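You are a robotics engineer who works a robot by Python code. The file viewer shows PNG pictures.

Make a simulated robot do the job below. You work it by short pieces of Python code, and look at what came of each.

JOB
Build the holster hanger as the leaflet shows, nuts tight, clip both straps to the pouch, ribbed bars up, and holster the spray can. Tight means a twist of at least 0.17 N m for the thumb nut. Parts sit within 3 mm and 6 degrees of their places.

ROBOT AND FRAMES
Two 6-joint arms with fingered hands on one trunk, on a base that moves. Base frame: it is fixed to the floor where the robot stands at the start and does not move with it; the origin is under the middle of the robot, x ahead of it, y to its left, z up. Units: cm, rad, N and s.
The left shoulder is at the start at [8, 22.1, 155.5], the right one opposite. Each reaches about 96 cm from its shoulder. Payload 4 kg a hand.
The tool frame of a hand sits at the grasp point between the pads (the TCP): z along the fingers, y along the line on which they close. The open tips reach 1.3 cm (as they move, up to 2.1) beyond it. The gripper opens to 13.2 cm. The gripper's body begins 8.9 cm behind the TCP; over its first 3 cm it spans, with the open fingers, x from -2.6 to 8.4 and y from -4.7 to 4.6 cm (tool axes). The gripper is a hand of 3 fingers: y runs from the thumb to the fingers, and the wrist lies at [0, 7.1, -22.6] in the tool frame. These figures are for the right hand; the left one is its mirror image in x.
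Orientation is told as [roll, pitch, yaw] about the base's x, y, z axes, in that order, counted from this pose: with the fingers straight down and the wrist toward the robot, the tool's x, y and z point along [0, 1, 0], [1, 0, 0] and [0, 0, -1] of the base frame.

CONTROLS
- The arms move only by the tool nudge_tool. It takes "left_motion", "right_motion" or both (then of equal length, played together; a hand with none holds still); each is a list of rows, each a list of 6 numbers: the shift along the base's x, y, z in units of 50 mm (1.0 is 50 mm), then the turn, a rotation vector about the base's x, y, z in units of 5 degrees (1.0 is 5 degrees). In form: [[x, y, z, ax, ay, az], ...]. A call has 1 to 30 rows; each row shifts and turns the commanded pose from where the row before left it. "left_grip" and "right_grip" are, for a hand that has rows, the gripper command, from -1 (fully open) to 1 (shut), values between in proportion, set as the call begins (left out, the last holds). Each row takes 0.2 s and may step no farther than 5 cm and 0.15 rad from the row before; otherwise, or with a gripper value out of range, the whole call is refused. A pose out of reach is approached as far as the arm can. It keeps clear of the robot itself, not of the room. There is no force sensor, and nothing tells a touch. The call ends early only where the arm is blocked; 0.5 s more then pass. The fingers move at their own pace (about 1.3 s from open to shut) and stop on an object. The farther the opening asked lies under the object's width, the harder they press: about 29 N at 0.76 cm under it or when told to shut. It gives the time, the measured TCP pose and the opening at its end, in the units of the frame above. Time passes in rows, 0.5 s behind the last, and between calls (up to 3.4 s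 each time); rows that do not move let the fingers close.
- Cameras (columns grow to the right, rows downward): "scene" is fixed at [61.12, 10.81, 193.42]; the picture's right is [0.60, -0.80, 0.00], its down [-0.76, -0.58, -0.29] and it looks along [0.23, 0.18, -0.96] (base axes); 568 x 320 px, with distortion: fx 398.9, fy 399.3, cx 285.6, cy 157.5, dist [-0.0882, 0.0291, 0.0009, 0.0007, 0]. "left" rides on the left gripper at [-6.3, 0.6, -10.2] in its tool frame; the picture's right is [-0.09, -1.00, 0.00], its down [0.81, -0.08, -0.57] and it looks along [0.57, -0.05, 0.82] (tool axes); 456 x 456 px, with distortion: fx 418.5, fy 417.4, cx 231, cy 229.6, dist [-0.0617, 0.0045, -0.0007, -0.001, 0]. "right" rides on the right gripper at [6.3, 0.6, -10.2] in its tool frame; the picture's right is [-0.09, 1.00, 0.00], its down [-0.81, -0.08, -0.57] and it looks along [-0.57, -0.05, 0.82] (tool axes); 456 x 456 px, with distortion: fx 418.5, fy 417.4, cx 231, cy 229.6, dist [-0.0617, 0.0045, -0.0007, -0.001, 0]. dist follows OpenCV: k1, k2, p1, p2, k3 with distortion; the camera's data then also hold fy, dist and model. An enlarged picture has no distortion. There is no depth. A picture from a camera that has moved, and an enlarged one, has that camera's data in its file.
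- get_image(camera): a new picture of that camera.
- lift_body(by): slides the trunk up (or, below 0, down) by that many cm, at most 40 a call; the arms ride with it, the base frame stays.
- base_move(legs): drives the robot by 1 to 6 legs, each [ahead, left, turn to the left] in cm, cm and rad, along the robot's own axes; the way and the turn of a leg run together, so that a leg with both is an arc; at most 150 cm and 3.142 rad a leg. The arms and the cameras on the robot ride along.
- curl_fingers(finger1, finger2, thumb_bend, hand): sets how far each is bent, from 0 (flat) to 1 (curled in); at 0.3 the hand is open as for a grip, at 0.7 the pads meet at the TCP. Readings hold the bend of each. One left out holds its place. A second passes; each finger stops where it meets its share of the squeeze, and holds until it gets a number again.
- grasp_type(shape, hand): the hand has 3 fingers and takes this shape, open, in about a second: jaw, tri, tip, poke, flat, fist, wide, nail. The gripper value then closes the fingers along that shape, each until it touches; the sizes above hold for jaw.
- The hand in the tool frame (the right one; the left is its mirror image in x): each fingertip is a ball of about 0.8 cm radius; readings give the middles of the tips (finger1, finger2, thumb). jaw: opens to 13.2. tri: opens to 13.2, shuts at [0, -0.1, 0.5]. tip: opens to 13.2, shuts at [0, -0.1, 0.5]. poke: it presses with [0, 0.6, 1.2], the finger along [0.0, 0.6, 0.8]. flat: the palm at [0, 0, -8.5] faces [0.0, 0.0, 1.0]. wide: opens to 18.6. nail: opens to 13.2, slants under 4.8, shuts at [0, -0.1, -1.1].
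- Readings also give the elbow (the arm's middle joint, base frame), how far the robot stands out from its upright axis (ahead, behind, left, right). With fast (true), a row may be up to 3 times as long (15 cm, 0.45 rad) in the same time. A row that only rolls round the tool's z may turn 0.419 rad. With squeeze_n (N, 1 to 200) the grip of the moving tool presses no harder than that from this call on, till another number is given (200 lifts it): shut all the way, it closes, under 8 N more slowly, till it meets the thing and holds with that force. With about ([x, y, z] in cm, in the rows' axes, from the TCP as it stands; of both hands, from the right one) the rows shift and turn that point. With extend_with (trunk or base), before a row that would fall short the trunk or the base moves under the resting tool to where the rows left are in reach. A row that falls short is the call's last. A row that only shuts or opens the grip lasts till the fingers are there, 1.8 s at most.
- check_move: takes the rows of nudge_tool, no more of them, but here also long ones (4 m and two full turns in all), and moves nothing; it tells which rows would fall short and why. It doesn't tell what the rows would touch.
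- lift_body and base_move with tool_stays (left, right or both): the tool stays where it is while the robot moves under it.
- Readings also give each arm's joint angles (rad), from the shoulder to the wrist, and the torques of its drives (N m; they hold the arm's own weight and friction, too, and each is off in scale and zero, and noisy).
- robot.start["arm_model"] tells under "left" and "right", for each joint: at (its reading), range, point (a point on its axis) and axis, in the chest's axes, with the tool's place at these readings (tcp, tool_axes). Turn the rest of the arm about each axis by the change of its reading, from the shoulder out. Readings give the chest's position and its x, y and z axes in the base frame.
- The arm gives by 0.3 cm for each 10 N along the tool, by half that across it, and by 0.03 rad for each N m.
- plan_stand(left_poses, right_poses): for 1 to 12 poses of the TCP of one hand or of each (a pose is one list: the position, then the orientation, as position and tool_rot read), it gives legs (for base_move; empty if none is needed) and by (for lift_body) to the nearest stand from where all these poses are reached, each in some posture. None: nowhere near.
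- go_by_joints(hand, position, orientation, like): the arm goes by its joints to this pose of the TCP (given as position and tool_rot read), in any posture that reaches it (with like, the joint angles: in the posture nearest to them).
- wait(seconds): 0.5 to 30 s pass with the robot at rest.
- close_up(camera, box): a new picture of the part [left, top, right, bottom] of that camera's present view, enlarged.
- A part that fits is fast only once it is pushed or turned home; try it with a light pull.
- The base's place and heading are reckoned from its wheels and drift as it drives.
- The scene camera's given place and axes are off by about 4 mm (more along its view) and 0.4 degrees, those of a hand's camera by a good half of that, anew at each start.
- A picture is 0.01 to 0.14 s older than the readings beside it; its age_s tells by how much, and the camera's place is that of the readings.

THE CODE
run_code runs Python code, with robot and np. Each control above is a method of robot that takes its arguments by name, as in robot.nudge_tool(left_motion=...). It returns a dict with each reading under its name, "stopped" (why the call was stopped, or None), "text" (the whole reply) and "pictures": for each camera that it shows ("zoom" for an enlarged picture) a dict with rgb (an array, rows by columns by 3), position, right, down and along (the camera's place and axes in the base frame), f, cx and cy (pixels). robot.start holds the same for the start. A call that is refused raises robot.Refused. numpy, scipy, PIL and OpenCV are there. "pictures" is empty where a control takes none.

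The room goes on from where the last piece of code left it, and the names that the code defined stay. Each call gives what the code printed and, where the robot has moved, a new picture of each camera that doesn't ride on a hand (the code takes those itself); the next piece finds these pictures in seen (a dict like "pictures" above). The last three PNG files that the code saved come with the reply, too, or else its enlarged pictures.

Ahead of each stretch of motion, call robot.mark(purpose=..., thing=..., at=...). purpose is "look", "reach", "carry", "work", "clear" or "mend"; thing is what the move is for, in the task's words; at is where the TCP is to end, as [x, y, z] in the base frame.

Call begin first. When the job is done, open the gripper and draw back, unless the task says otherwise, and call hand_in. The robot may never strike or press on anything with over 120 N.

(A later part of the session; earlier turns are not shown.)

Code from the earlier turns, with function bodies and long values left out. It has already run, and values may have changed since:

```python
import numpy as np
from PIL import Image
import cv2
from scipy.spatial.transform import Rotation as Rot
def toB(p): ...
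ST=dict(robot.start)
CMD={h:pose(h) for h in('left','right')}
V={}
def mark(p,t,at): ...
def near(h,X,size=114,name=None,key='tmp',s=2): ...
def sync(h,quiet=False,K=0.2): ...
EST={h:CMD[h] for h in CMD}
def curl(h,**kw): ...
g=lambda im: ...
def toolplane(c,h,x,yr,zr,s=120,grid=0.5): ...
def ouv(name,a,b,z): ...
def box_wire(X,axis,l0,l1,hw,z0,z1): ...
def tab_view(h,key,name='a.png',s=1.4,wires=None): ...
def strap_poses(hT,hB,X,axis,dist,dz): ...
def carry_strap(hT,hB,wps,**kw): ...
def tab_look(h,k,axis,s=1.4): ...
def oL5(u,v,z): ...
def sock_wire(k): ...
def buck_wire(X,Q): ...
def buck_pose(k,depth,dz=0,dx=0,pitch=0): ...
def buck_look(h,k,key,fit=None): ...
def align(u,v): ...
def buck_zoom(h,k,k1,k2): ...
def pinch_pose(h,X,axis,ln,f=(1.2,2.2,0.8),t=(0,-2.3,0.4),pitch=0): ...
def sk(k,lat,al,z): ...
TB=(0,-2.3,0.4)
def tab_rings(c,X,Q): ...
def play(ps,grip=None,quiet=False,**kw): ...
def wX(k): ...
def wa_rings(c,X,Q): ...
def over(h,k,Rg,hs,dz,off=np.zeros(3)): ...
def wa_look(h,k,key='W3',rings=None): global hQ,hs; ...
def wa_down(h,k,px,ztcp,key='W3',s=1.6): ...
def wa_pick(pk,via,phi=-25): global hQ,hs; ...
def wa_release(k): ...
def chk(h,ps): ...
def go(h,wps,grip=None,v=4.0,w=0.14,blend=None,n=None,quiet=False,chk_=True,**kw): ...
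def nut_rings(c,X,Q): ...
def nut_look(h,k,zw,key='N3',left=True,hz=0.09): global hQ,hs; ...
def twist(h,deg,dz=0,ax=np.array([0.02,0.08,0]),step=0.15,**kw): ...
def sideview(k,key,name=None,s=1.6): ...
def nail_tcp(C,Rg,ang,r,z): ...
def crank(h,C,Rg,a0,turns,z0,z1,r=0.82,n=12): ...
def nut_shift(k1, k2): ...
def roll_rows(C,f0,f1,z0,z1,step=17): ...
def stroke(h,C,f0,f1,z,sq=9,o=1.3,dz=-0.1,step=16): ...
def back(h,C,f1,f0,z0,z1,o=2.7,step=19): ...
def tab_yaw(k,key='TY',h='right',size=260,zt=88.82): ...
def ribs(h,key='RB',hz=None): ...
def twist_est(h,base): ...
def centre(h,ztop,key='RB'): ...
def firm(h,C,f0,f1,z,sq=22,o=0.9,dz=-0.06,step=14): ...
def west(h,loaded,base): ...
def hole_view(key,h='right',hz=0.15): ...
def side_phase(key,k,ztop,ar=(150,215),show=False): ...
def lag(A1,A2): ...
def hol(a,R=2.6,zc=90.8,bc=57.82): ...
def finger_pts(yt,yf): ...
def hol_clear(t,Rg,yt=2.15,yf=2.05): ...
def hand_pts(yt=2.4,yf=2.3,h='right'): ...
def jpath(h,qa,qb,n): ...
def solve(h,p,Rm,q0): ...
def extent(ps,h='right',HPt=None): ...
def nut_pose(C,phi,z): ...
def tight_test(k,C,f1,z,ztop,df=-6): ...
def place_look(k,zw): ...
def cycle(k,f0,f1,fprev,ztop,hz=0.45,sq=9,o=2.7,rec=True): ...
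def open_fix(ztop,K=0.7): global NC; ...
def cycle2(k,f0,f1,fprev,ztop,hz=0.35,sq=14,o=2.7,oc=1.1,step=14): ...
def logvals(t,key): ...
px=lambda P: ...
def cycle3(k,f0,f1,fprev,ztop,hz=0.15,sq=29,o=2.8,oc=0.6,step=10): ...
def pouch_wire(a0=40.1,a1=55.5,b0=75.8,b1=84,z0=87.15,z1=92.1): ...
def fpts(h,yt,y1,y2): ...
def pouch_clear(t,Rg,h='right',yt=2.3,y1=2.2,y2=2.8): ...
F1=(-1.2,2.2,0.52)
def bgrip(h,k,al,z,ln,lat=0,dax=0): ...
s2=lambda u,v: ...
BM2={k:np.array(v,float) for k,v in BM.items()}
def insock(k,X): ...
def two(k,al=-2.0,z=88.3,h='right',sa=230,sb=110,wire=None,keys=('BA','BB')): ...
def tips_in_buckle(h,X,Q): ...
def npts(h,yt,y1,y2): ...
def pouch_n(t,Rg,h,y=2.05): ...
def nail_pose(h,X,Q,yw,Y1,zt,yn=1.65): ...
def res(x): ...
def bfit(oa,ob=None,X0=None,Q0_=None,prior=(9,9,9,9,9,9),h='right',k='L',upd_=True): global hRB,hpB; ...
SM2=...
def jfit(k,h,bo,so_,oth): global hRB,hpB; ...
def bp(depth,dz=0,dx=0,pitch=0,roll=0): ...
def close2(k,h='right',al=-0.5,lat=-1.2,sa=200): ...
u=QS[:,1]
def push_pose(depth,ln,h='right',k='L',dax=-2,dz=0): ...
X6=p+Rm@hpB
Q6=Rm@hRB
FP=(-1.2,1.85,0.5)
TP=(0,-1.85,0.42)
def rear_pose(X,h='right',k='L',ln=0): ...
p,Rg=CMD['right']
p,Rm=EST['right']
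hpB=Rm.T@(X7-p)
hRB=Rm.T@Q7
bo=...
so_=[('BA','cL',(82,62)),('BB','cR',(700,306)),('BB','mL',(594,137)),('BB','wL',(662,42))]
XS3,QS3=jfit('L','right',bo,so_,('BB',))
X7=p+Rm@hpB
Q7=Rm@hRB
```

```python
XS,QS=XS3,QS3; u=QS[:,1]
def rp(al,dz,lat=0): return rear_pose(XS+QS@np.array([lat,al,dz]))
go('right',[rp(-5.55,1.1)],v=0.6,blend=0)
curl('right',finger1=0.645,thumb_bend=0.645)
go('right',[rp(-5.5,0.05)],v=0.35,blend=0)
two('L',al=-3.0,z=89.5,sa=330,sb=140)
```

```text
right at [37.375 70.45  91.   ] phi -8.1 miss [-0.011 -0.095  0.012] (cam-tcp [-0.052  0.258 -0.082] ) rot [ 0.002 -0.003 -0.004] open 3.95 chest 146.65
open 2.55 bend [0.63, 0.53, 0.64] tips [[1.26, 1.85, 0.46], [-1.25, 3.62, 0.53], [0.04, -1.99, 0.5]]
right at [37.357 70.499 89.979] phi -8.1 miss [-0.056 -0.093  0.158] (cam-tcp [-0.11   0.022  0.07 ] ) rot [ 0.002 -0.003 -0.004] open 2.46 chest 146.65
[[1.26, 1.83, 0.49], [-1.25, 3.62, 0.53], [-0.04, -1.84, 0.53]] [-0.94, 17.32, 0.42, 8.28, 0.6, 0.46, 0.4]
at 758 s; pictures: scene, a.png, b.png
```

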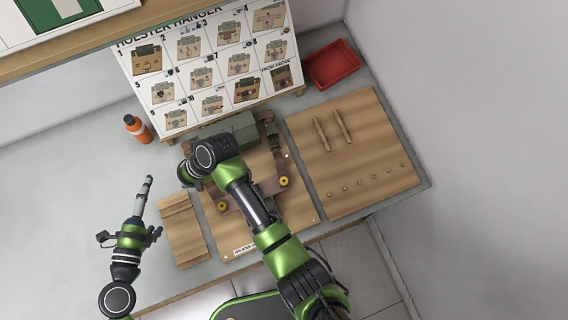

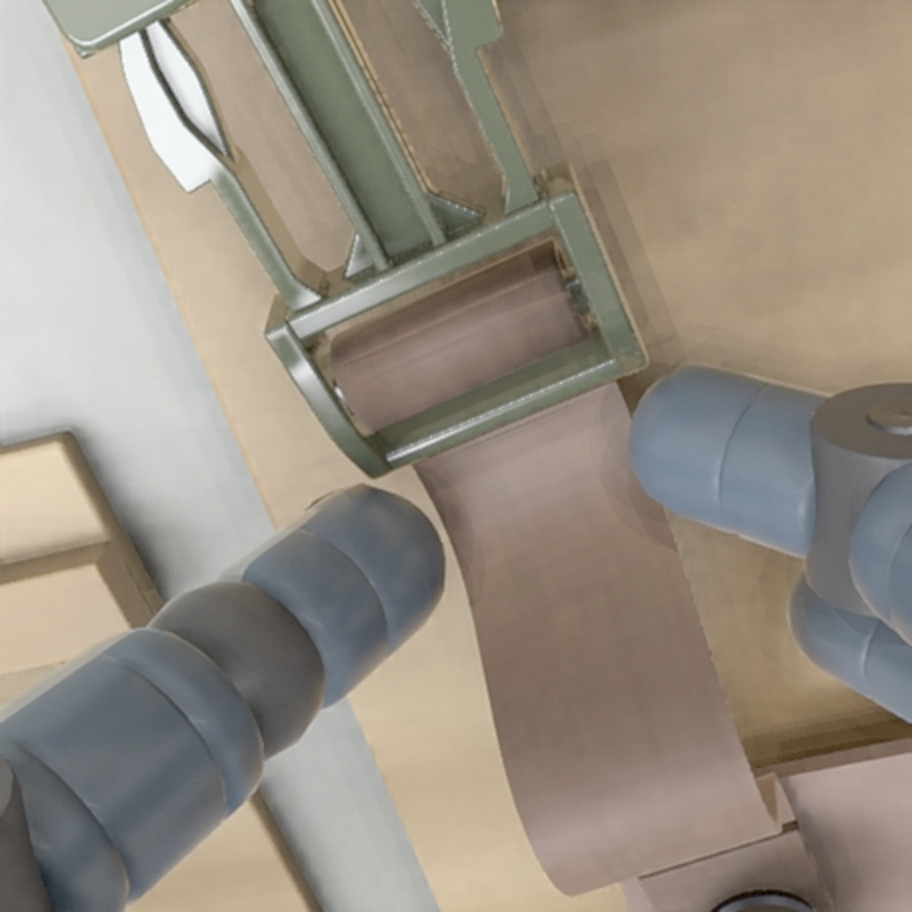

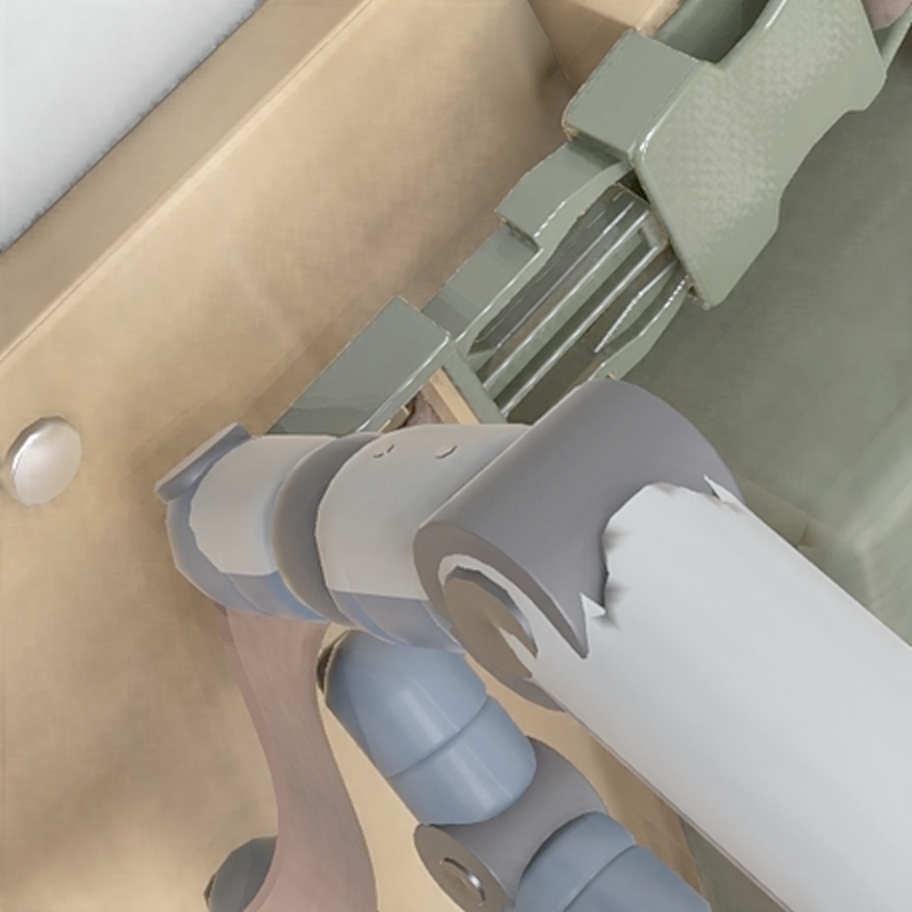

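```python
p,Rm=EST['right']; hpB=Rm.T@(X7-p); hRB=Rm.T@Q7
oa={'fL':(265,336),'fR':(578,191),'baL':(373,478),'baR':(648,366),'shL':(188,193),'shR':(502,37)}
bo=[('BA',k_,v) for k_,v in oa.items()]+[('BB','fbL',(398,296)),('BB','fL',(455,338)),('BB','sbL',(495,209)),('BB','shL',(533,237))]
so_=[('BA','cL',(82,58)),('BB','cR',(707,310)),('BB','mL',(600,143)),('BB','wL',(668,47))]
XS3,QS3=jfit('L','right',bo,so_,('BB',)); X7=p+Rm@hpB; Q7=Rm@hRB
print(((X7+Q7@[0,-2.15,0]-XS3)@QS3).round(2),((p+np.array(ST['right_fingertips'])@Rm.T-XS3)@QS3).round(2).tolist())
_=bfit(oa,prior=(9,9,9,0.1,0.02,9),upd_=False)
```

```text
res [ 0.1 -1.8 -1.3 -1.2 -0.2  3.1  0.9  0.9  0.5 -0.3 -0.4 -0.8 -1.4 -0.2 -4.4 -1.3  3.1  1.8  1.7  0.7  0.9  0.7  1.4  1.2 -0.7 -2.5  0.4  0.3] socket shift [-0.12  0.18 -0.06] cam off [-1.2  7.5]
tip mid [-0.01  0.53  0.05] tipL [-1.05  0.53  0.05] tipR [1.04 0.53 0.05] front [-0.01 -2.62 -0.37] pitch,roll,yaw [7.5 0.1 0.1]
[[1.94, -2.77, 0.86], [2.85, -5.7, 1.22], [-1.95, -2.88, 0.73]]
[-0.   -4.75 -0.67] [[1.93, -5.48, 0.1], [2.85, -8.42, 0.07], [-1.96, -5.57, -0.03]]
pos [36.951 73.982 89.097] rot deg [9.902 0.882 9.932] res [-0.  -1.5 -0.7 -0.4 -0.4  1.1  0.5 -0.5 -0.1  0.8  0.6  0.4]
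front [-0.08 -2.41 89.1 ] tips [-0.07  0.72 89.65] pitch,roll,yaw [ 9.9  0.  -0.1]
[[1.94, -2.75, 0.93], [2.86, -5.65, 1.42], [-1.95, -2.87, 0.82]]
at 758 s; pictures: none, as the robot has not moved
```

```python
XS,QS=XS3,QS3; u=QS[:,1]
go('right',[rp(-5.6,-0.45),rp(-5.38,-0.85)],v=0.35,blend=0)
two('L',al=-3.0,z=89.0,sa=330,sb=140)
```

```text
right at [37.344 70.651 89.055] phi -8.1 miss [ 0.001 -0.025  0.027] (cam-tcp [ 0.091  0.19  -0.088] ) rot [ 0.002 -0.003 -0.004] open 2.37 chest 146.65
[[1.26, 1.83, 0.49], [-1.25, 3.62, 0.53], [0.06, -1.89, 0.4]] [-1.65, 18.14, 0.14, 9.08, 0.52, 0.52, 0.37]
at 759 s; pictures: scene, a.png, b.png
```

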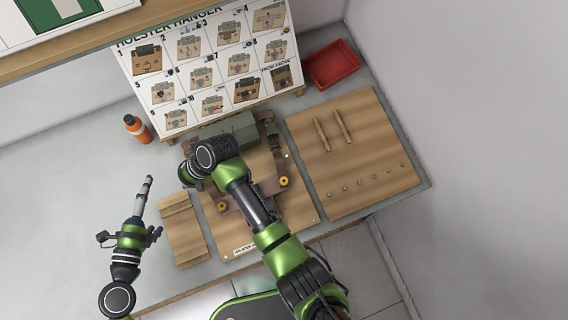

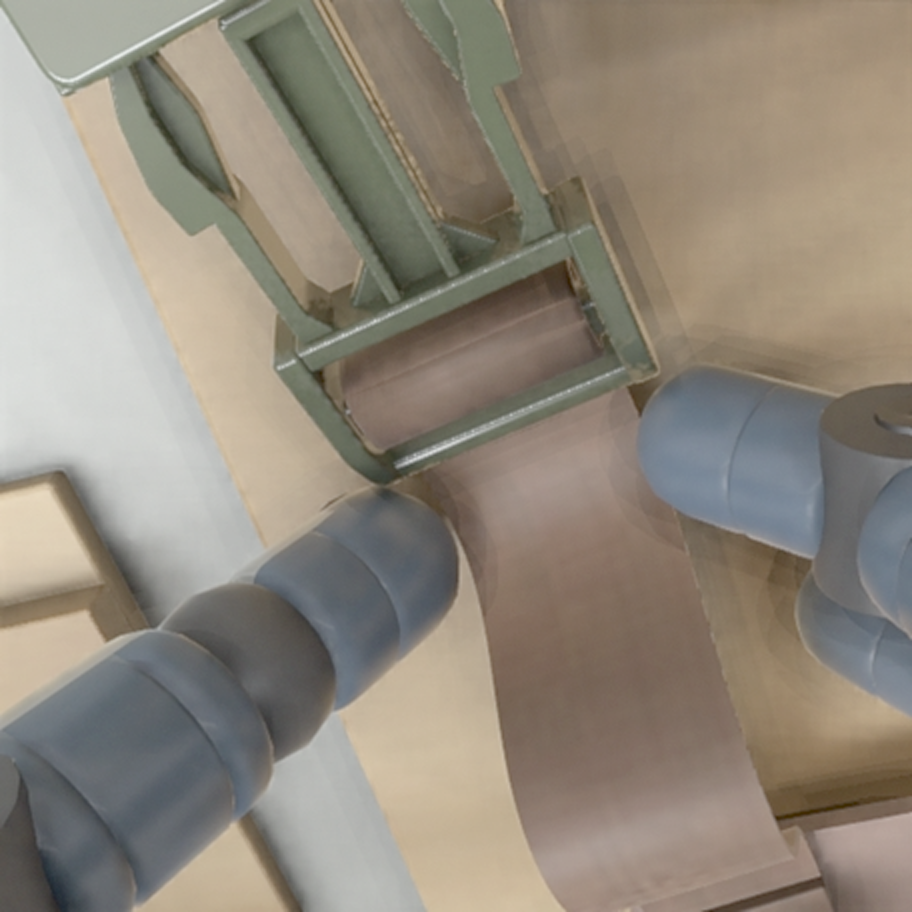

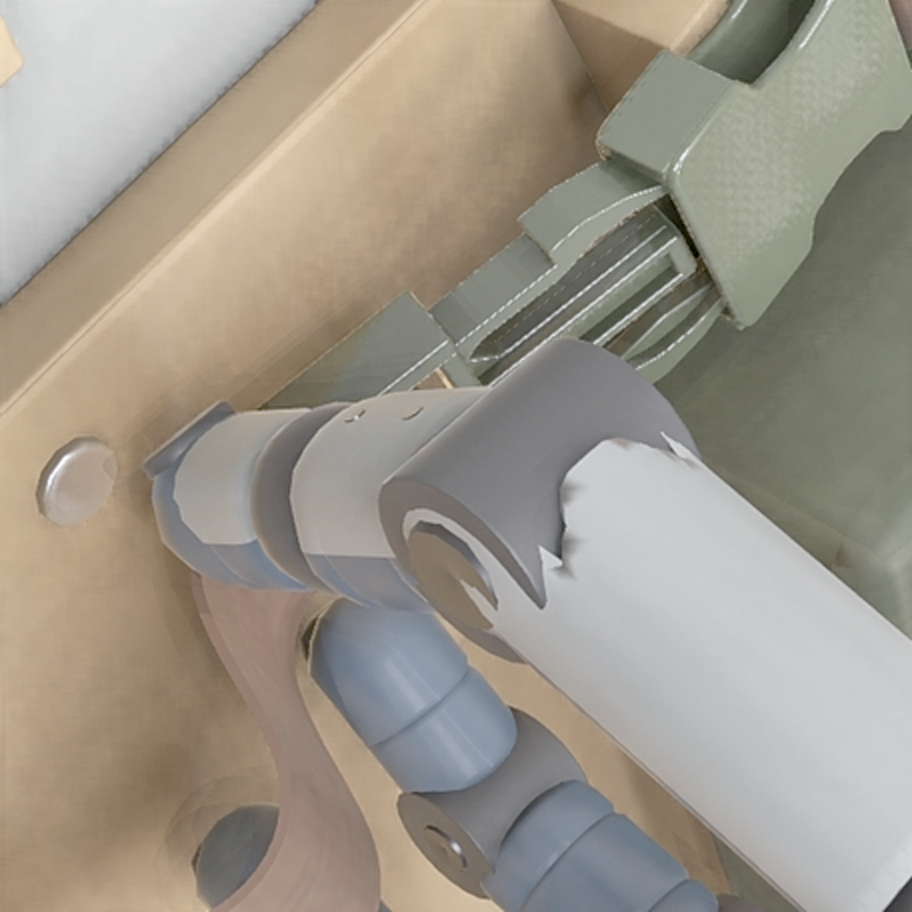

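```python
p,Rm=EST['right']; hpB=Rm.T@(X7-p); hRB=Rm.T@Q7
oa={'fL':(274,367),'fR':(594,222),'baL':(382,484),'baR':(656,371),'shL':(190,238),'shR':(519,74)}
bo=[('BA',k_,v) for k_,v in oa.items()]+[('BB','fbL',(409,291)),('BB','fL',(451,341)),('BB','sbL',(517,218)),('BB','shL',(551,252))]
so_=[('BA','cL',(65,97)),('BB','cR',(742,329)),('BB','mL',(634,162)),('BB','wL',(701,66))]
XS3,QS3=jfit('L','right',bo,so_,('BB',)); X7=p+Rm@hpB; Q7=Rm@hRB
print(((X7+Q7@[0,-2.15,0]-XS3)@QS3).round(2),((p+np.array(ST['right_fingertips'])@Rm.T-XS3)@QS3).round(2).tolist())
_=bfit(oa,prior=(9,9,9,0.1,0.02,9),upd_=False)
```

```text
res [-0.  -1.1 -1.1 -1.5  0.   2.4  1.6  0.8  0.4 -0.6 -0.6  0.3 -1.2 -1.2 -3.  -1.7  3.6  2.   0.1  1.2  0.5  0.3  0.8  1.3 -0.9 -2.2  0.7  0.5] socket shift [-0.11  0.18 -0.07] cam off [-0.7  7.1]
tip mid [-0.02  0.44  0.19] tipL [-1.06  0.44  0.19] tipR [1.03 0.44 0.19] front [-0.01 -2.57 -0.82] pitch,roll,yaw [18.6 -0.1  0.1]
[[1.94, -2.62, 0.91], [2.85, -5.42, 1.83], [-1.97, -2.58, 0.9]]
[-0.01 -4.6  -1.53] [[1.93, -5.33, -0.81], [2.85, -8.28, -0.83], [-1.97, -5.31, -0.81]]
pos [36.943 74.035 88.613] rot deg [19.912  1.792  9.987] res [-0.3 -1.  -0.6 -1.1 -0.6  1.   1.1 -0.4  0.1  0.2  0.3  1.2]
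front [-0.08 -2.36 88.61] tips [-0.08  0.63 89.7 ] pitch,roll,yaw [20.  0. -0.]
[[1.94, -2.61, 0.95], [2.86, -5.38, 1.94], [-1.97, -2.59, 0.94]]
at 759 s; pictures: none, as the robot has not moved
```

```python
go('right',[rp(-5.75,-0.6),rp(-5.9,-0.2)],v=0.35,blend=0)
two('L',al=-3.0,z=89.0,sa=330,sb=140)
```

```text
right at [37.438 70.143 89.711] phi -8.2 miss [ 0.018 -0.005  0.057] (cam-tcp [-0.058  0.238 -0.008] ) rot [-0.006  0.001 -0.005] open 2.41 chest 146.65
[[1.26, 1.83, 0.49], [-1.25, 3.62, 0.53], [0.06, -1.89, 0.4]] [-1.99, 16.79, 0.7, 9.17, 0.68, 0.24, 0.57]
at 760 s; pictures: scene, a.png, b.png
```

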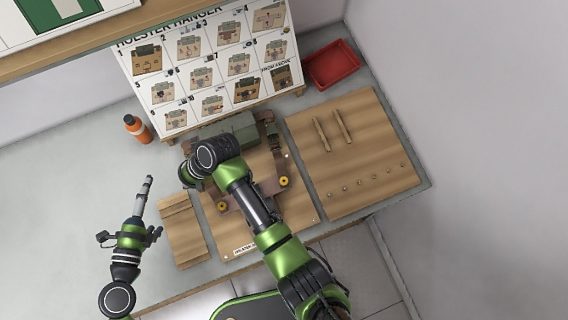

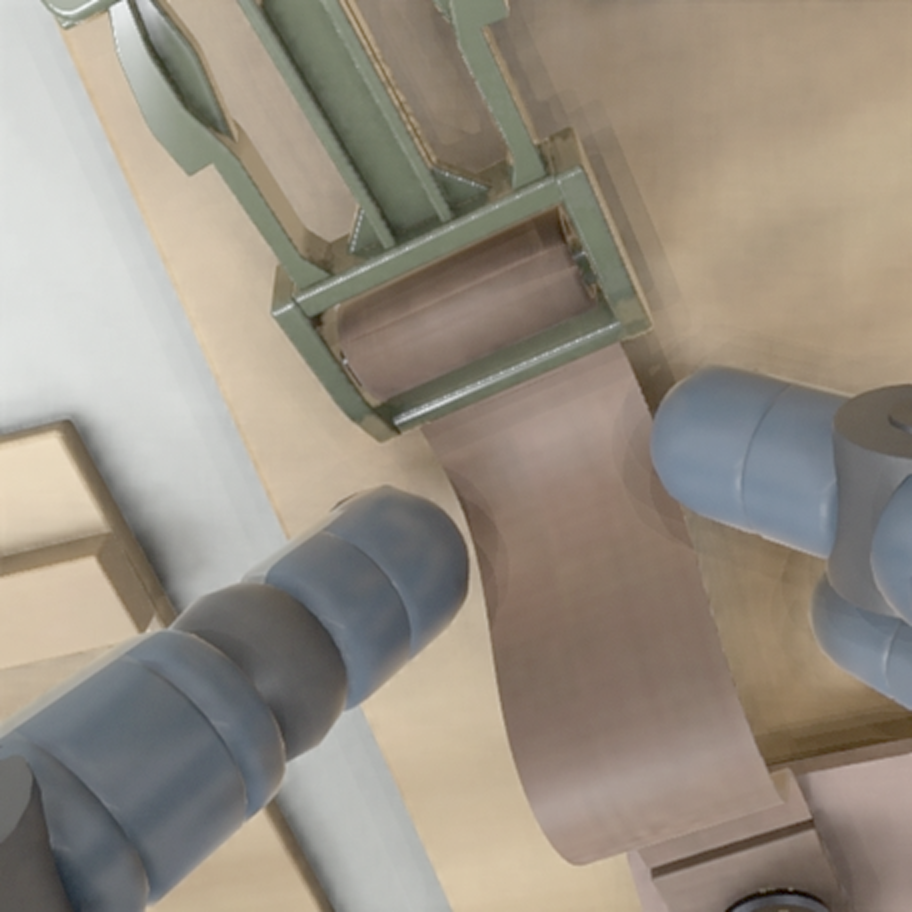

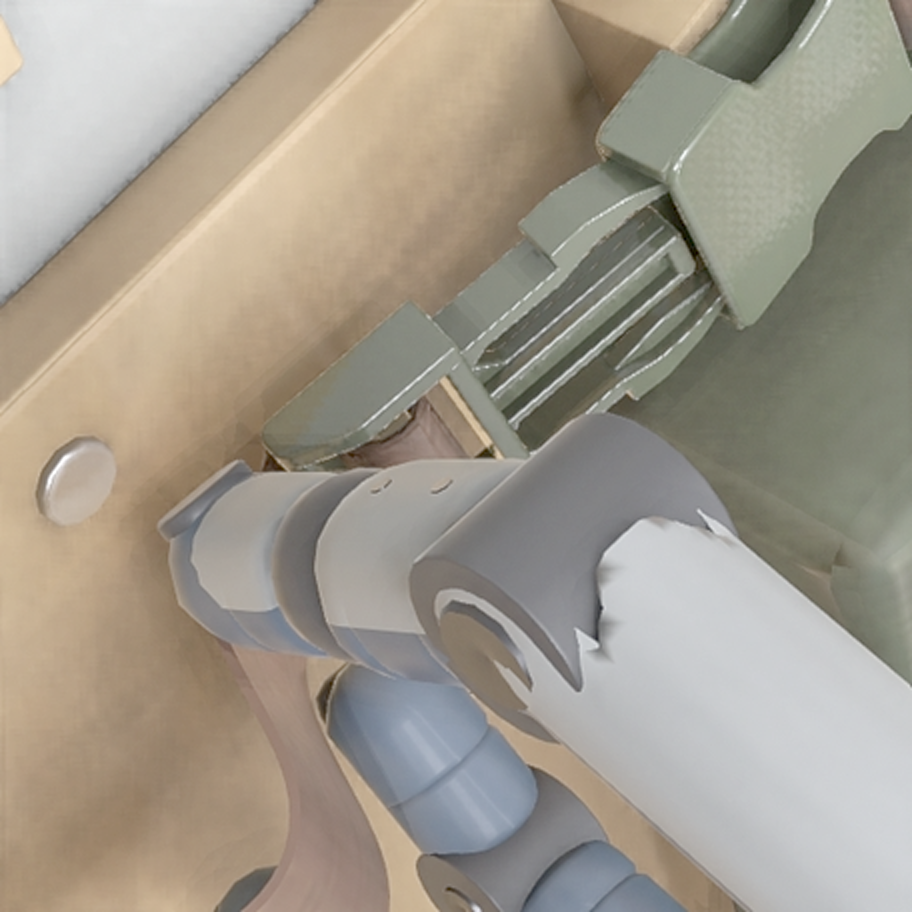

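```python
p,Rm=EST['right']; hpB=Rm.T@(X7-p); hRB=Rm.T@Q7
oa={'fL':(272,314),'fR':(583,166),'baL':(380,442),'baR':(652,327),'shL':(188,176),'shR':(510,14)}
bo=[('BA',k_,v) for k_,v in oa.items()]+[('BB','fbL',(412,301)),('BB','fL',(459,349)),('BB','sbL',(518,224)),('BB','shL',(555,257)),('BB','bbL',(261,436))]
so_=[('BA','cL',(67,29)),('BB','cR',(742,329)),('BB','mL',(634,162)),('BB','wL',(701,66))]
XS3,QS3=jfit('L','right',bo,so_,('BB',)); X7=p+Rm@hpB; Q7=Rm@hRB
Xp=X7+Q7@np.array([0,-1.15,0.0]); print(((Xp-XS)@QS).round(2),Xp[2])
Xp[2]=max(Xp[2],88.3)
tg,Rg=pinch_pose('right',Xp,100.1,0,f=F1,t=TB)
curl('right',finger1=0.585,thumb_bend=0.585)
go('right',[(tg+[0,0,0.25]-0.8*u,Rg),(tg,Rg)],v=0.6,blend=0); print(tips_in_buckle('right',X7,Q7))
curl('right',finger1=0.637,thumb_bend=0.637)
two('L',al=-2.6,z=89.0,sa=330,sb=140)
```

```text
res [-0.  -2.  -0.7 -1.4  0.9  3.3  1.2  2.   1.1 -0.6 -2.1 -0.8 -0.3  0.1 -2.2 -0.9  3.5  2.1  0.1  0.7 -2.  -1.5  0.6  0.4  1.1  1.2 -0.9 -2.3  0.6  0.5] socket shift [-0.14  0.11 -0.12] cam off [2.1 6.7]
tip mid [-0.01  0.44  0.12] tipL [-1.05  0.44  0.13] tipR [1.04 0.45 0.12] front [-0.01 -2.64 -0.67] pitch,roll,yaw [14.4  0.1  0.2]
[[1.97, -2.92, 1.34], [2.88, -5.78, 2.06], [-1.94, -2.88, 1.33]]
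[-0.03 -3.81 -1.03] 88.40814736019054
open 4.27 bend [0.58, 0.53, 0.58] tips [[1.15, 2.8, 0.46], [-1.25, 3.62, 0.53], [0.06, -2.94, 0.42]]
right at [37.095 72.179 88.862] phi -5.0 miss [-0.092 -0.03  -0.016] (cam-tcp [-0.069  0.125  0.098] ) rot [-0.005  0.002 -0.004] open 4.28 chest 146.65
[[ 2.87 -1.35  0.12]
 [ 3.03 -3.82  0.7 ]
 [-2.95 -0.93 -0.1 ]]
open 3.0 bend [0.61, 0.53, 0.63] tips [[1.24, 2.21, 0.6], [-1.25, 3.62, 0.53], [0.0, -2.06, 0.44]]
[[1.24, 2.21, 0.6], [-1.25, 3.62, 0.53], [0.0, -2.06, 0.44]] [-1.52, 18.52, -0.17, 8.97, 0.61, 0.28, 0.36]
at 763 s; pictures: scene, a.png, b.png
```

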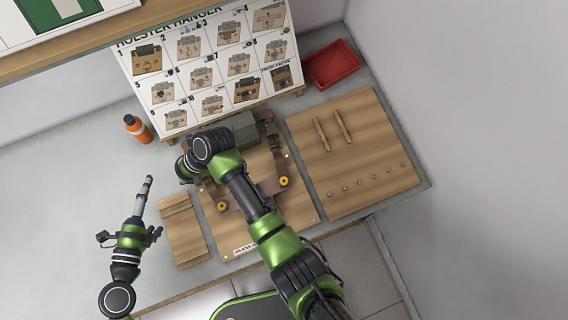

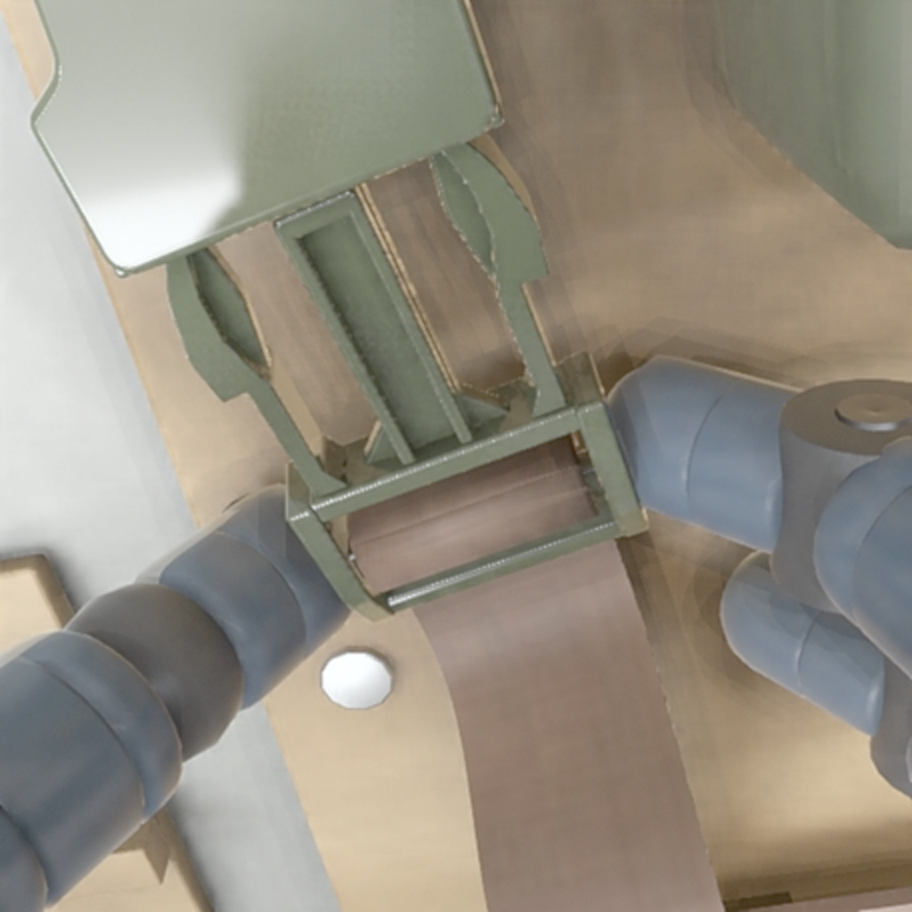

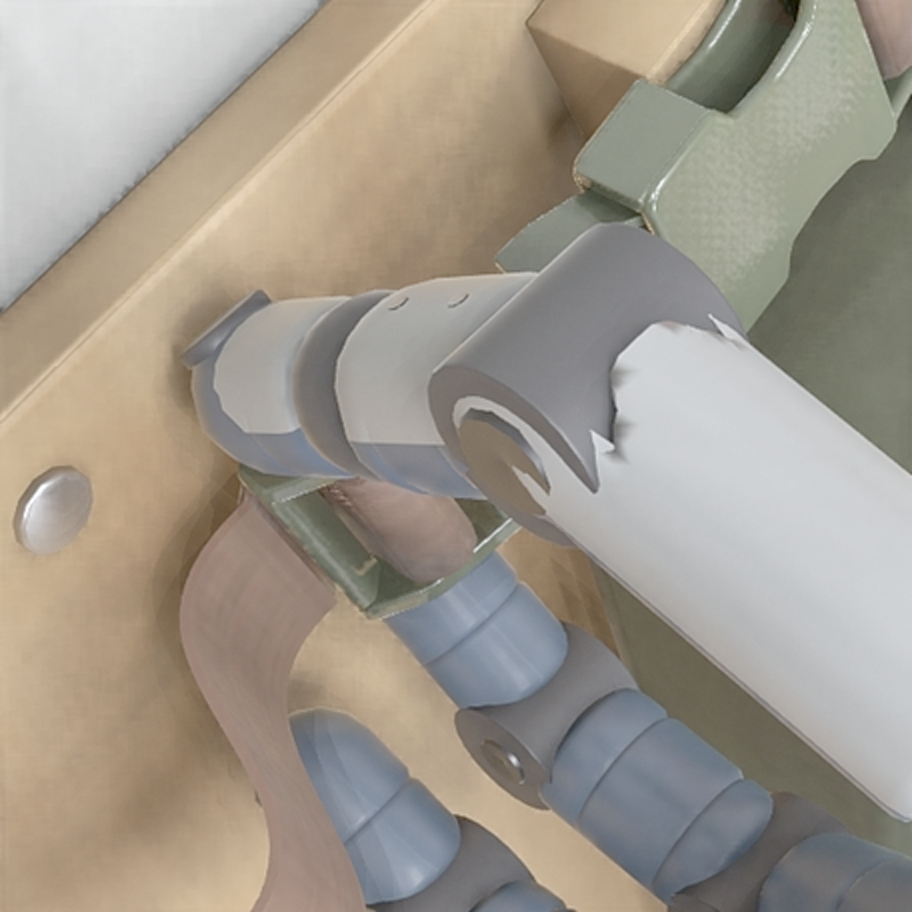

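```python
def pp(al,dz): return pinch_pose('right',XS+QS@np.array([0,al,dz]),100.1,0,f=F1,t=TB)
go('right',[pp(-3.72,-0.35),pp(-3.6,0.15),pp(-3.3,0.2)],v=0.3,blend=0)
curl('right',finger1=0.59,thumb_bend=0.59)
two('L',al=-2.6,z=89.5,sa=330,sb=140)
```

```text
sim right rows 6 worst 0.01 margin 0.58 jump 0.03 q [-0.37   0.481  0.     1.129  0.651 -1.429  1.808]
right at [37.061 72.643 90.1  ] phi -5.0 miss [ 0.019 -0.26   0.001] (cam-tcp [-0.017  0.128 -0.018] ) rot [-0.007  0.003 -0.003] open 2.97 chest 146.65
open 4.05 bend [0.59, 0.53, 0.59] tips [[1.17, 2.73, 0.51], [-1.25, 3.62, 0.53], [-0.03, -2.8, 0.38]]
[[1.17, 2.73, 0.51], [-1.25, 3.62, 0.53], [-0.03, -2.8, 0.38]] [-1.61, 19.51, 0.39, 9.21, 0.57, 0.22, 0.43]
at 766 s; pictures: scene, a.png, b.png
```

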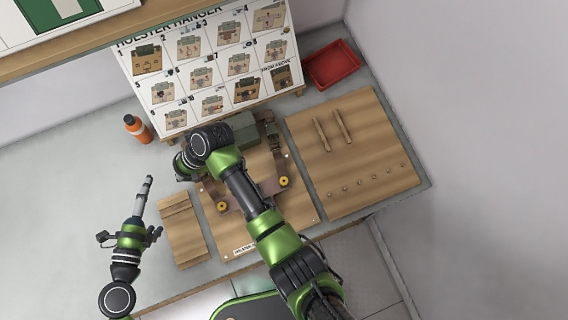

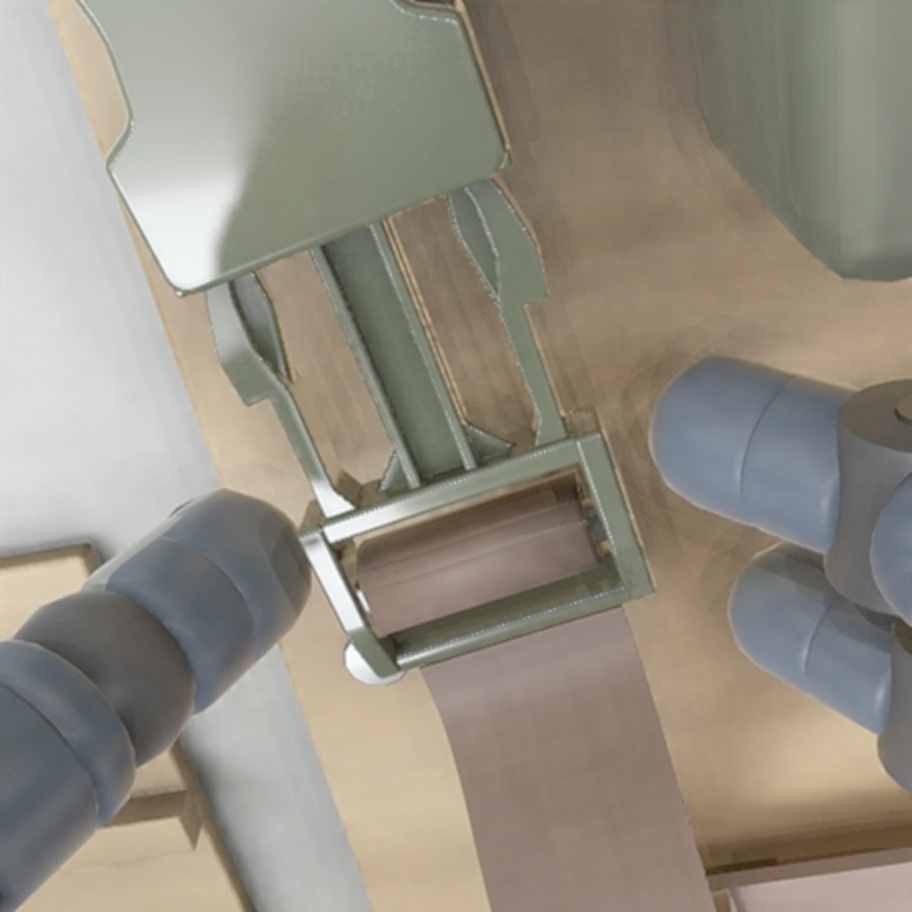

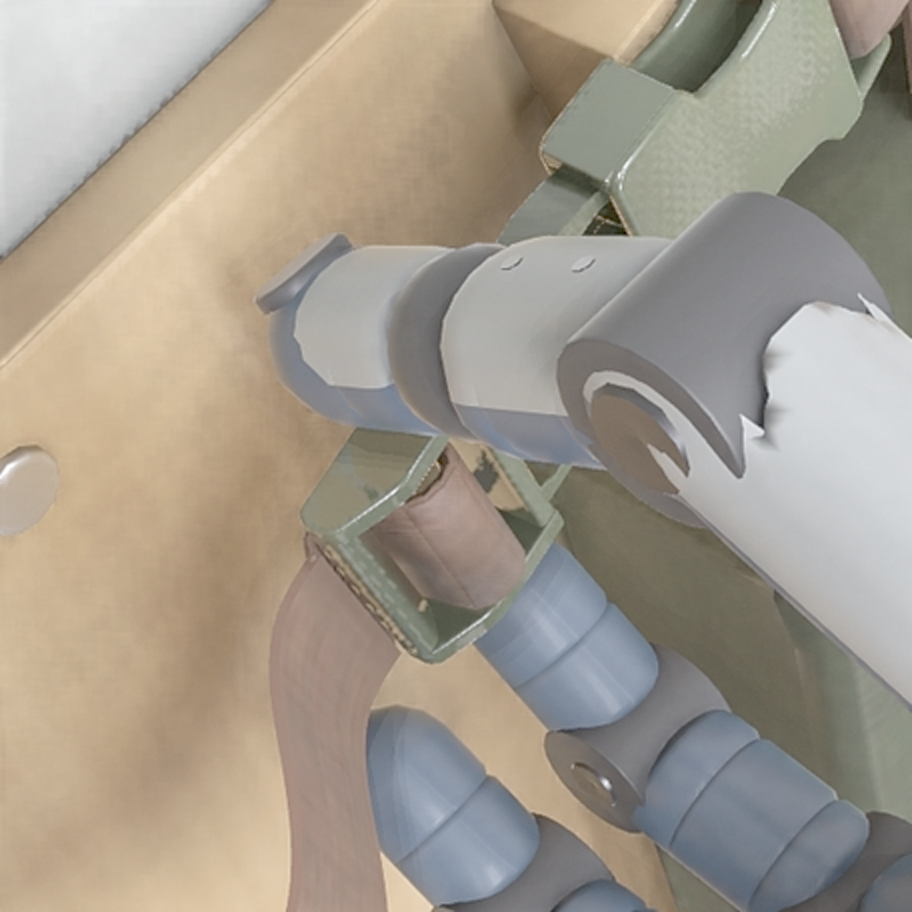

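```python
p,Rm=EST['right']; Xg=XS+QS@[0,-2.6,0.1]; hpB=Rm.T@(Xg-p); hRB=Rm.T@QS
oa={'fL':(298,537),'fR':(601,432),'baL':(386,680),'baR':(655,592),'shL':(246,406),'shR':(548,294)}
bo=[('BA',k_,v) for k_,v in oa.items()]+[('BB','bbL',(299,516)),('BB','baL',(342,545)),('BB','baR',(433,663)),('BB','fR',(564,521))]
so_=[('BA','cL',(179,297)),('BA','cR',(511,159)),('BB','mL',(576,171)),('BB','wL',(644,73))]
XS3,QS3=jfit('L','right',bo,so_,('BB',)); X7=p+Rm@hpB; Q7=Rm@hRB
X8,Q8=bfit(oa,prior=(9,9,9,0.1,0.02,9),upd_=False)
print(((X7+Q7@[0,-2.15,0]-XS3)@QS3).round(2),((X8+Q8@[0,-2.15,0]-XS3)@QS3).round(2))
```

```text
res [ 0.3  0.3  1.  -2.7 -3.1  1.5  0.4 -1.5 -0.1  1.7  0.2 -0.5 -0.9  0.1 -0.5 -1.8  1.5  1.9 -0.9  1.6  0.8 -0.2  0.6  1.3 -0.2 -2.6  1.   0.7] socket shift [-0.14  0.04 -0.02] cam off [1.5 3.8]
tip mid [0.01 0.57 0.18] tipL [-1.03  0.59  0.23] tipR [1.06 0.56 0.12] front [-0.03 -2.6   0.27] pitch,roll,yaw [-1.8  3.  -0.8]
[[2.9, -0.76, 0.05], [3.15, -3.33, -0.03], [-2.75, -0.52, -0.23]]
pos [36.906 73.808 89.683] rot deg [-2.531  0.754  9.903] res [ 0.8 -0.7  0.5 -1.5 -2.4  0.5  0.8 -0.1  0.6  1.2 -0.5  0.6]
front [-0.15 -2.57 89.68] tips [-0.14  0.6  89.55] pitch,roll,yaw [-2.5  1.  -0.2]
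[[2.9, -0.75, -0.01], [3.14, -3.31, -0.13], [-2.75, -0.48, -0.09]]
[-0.06 -4.75  0.32] [-0.05 -4.78  0.29]
at 766 s; pictures: none, as the robot has not moved
```

```python
import inspect
print(FP,TP,F1,TB)
print(BM2); print(SM2)
print(ST['right_fingertips'],ST['right_bend'])
print(toB(XS),toB(XS3),toB(QS[:,1]),toB(QS3[:,1]))
t,Rg=rp(-5.1,0.37); print(toB(t),toB(CMD['right'][0]),Rot.from_matrix(Rg@CMD['right'][1].T).as_rotvec())
print(tips_in_buckle('right',X8,Q8))
two('L',al=-2.5)
import linecache
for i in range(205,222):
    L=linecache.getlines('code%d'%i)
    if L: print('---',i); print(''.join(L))
```

```text
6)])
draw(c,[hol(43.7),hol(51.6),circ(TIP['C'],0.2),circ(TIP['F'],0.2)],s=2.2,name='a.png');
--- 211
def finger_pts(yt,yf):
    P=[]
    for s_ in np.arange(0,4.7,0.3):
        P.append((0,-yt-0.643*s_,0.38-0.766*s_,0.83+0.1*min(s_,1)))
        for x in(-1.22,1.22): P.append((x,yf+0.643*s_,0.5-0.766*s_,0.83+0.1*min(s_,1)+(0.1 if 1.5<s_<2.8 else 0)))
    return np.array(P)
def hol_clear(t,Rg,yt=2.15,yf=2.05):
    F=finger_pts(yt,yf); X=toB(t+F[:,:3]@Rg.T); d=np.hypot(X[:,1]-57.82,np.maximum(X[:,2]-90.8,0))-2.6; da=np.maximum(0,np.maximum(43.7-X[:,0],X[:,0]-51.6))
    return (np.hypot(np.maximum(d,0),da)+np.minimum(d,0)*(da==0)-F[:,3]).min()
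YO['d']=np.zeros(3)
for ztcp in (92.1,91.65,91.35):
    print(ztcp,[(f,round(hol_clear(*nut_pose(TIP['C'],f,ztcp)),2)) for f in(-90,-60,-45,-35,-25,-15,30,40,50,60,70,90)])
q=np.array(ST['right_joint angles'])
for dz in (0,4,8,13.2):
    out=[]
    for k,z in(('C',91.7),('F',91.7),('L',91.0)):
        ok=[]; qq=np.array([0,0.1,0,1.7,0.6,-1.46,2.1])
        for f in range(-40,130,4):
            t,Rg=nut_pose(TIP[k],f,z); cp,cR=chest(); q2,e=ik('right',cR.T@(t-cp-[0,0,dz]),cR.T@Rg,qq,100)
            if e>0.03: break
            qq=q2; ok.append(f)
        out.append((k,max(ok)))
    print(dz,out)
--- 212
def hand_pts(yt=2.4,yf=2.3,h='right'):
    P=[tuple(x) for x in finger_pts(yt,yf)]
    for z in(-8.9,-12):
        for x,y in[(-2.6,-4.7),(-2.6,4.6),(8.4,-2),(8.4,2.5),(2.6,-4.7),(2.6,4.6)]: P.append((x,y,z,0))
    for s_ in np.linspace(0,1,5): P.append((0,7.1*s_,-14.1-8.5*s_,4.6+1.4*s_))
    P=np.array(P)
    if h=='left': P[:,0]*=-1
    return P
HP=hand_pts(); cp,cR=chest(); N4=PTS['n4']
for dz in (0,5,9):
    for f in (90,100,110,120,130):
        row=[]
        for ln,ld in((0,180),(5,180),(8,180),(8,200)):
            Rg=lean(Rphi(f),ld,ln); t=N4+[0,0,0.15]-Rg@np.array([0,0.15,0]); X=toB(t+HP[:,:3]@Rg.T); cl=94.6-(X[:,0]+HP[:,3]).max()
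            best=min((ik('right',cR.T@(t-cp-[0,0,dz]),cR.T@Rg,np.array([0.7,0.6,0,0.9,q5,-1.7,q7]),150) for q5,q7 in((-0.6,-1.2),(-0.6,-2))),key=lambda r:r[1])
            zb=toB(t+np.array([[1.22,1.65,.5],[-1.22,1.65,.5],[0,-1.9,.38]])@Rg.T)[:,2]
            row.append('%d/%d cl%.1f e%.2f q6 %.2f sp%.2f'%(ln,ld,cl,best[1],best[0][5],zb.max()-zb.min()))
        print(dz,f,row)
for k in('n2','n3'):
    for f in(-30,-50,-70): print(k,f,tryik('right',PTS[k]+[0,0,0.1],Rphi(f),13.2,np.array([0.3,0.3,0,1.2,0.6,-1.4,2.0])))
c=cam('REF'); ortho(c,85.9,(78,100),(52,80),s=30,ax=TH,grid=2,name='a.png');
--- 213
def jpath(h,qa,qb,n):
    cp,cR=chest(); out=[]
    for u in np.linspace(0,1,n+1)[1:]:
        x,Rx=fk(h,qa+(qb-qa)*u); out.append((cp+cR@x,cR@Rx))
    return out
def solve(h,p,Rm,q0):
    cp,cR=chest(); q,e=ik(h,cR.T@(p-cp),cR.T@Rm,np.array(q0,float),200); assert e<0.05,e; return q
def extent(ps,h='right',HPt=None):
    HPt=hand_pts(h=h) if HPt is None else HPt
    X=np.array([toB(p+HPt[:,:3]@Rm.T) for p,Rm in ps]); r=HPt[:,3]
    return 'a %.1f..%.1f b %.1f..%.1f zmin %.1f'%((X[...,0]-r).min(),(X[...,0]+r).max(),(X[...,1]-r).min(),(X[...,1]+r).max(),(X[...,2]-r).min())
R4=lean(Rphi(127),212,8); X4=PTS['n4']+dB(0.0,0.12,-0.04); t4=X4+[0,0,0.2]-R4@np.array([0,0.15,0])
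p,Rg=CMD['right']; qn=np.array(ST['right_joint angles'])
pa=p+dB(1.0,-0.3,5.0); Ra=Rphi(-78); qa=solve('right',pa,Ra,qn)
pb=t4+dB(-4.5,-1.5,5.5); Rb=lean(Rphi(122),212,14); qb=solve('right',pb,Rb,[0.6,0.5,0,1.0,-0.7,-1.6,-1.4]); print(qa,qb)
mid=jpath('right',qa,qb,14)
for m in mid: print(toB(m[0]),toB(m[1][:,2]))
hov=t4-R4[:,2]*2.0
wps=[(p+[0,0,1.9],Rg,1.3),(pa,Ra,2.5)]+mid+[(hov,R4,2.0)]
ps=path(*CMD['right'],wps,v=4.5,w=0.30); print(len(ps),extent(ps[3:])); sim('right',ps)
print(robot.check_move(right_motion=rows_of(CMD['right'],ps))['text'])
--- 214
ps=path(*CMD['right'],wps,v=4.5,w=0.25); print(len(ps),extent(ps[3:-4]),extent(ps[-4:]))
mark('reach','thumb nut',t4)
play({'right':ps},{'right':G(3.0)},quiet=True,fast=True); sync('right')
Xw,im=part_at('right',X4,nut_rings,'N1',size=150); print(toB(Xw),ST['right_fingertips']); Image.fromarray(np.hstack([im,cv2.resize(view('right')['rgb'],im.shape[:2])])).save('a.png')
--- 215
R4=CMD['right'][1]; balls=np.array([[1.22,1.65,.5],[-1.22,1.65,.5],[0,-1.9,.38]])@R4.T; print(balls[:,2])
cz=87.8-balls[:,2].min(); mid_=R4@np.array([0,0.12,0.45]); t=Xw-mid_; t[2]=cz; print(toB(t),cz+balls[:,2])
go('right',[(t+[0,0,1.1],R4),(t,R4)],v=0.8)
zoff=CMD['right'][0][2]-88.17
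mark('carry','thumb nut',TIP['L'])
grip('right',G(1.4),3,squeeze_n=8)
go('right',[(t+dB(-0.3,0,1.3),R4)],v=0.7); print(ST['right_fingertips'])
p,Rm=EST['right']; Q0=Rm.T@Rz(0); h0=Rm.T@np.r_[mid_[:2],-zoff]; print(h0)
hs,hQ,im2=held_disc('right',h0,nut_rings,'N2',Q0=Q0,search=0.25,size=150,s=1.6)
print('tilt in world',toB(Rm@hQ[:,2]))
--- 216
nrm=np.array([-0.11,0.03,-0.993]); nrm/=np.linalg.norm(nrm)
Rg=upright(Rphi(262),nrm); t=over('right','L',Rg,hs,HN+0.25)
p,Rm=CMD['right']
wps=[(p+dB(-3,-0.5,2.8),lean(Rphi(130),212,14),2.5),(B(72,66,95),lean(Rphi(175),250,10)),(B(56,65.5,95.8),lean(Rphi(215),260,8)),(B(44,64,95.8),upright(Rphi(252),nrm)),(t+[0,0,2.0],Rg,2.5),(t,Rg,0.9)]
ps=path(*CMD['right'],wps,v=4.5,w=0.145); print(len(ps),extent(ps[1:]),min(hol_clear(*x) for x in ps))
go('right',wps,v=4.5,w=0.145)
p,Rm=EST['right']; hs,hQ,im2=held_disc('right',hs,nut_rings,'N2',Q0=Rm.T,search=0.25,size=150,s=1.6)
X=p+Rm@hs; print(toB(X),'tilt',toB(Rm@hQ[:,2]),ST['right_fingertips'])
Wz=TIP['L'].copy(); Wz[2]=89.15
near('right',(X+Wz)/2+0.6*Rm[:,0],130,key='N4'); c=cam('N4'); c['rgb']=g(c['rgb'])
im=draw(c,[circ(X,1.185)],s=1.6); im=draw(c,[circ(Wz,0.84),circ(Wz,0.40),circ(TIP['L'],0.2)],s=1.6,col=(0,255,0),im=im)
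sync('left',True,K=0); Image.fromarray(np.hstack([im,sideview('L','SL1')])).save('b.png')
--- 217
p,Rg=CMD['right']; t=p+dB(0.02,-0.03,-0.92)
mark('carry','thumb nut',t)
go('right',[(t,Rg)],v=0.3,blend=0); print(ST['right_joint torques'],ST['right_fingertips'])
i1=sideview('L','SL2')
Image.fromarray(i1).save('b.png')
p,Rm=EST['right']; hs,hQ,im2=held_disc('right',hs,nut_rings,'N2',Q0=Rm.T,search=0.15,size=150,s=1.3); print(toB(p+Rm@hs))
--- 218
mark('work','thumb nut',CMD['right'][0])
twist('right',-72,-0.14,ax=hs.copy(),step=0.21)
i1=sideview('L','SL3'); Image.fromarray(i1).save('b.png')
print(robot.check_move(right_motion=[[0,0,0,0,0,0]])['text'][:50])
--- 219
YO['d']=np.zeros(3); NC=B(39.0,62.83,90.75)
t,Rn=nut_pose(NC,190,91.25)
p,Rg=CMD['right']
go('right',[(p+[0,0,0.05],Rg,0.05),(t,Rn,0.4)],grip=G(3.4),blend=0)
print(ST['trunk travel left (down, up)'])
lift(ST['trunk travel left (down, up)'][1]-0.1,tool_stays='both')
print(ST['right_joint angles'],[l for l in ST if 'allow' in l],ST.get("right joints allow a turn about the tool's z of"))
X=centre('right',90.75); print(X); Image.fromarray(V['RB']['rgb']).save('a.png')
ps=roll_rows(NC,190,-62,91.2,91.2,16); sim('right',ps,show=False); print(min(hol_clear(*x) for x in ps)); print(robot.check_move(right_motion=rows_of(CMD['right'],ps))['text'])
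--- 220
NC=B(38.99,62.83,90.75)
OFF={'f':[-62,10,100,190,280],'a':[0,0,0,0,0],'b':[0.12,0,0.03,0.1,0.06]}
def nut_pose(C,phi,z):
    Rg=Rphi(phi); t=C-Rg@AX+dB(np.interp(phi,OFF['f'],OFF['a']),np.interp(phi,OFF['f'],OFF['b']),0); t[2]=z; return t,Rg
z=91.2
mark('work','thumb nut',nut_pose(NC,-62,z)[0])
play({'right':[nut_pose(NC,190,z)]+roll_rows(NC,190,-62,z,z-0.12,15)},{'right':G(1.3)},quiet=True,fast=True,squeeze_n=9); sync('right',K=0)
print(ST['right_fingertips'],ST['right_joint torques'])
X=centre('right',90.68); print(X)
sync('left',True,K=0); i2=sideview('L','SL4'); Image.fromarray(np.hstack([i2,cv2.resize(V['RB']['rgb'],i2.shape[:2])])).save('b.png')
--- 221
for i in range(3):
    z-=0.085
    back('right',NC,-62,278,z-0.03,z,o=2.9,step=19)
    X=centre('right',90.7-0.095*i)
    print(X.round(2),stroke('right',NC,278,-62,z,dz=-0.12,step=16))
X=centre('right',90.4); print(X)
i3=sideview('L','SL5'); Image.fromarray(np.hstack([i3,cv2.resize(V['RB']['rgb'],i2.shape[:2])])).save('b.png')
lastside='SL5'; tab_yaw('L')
at 766 s; pictures: a.png, b.png
```

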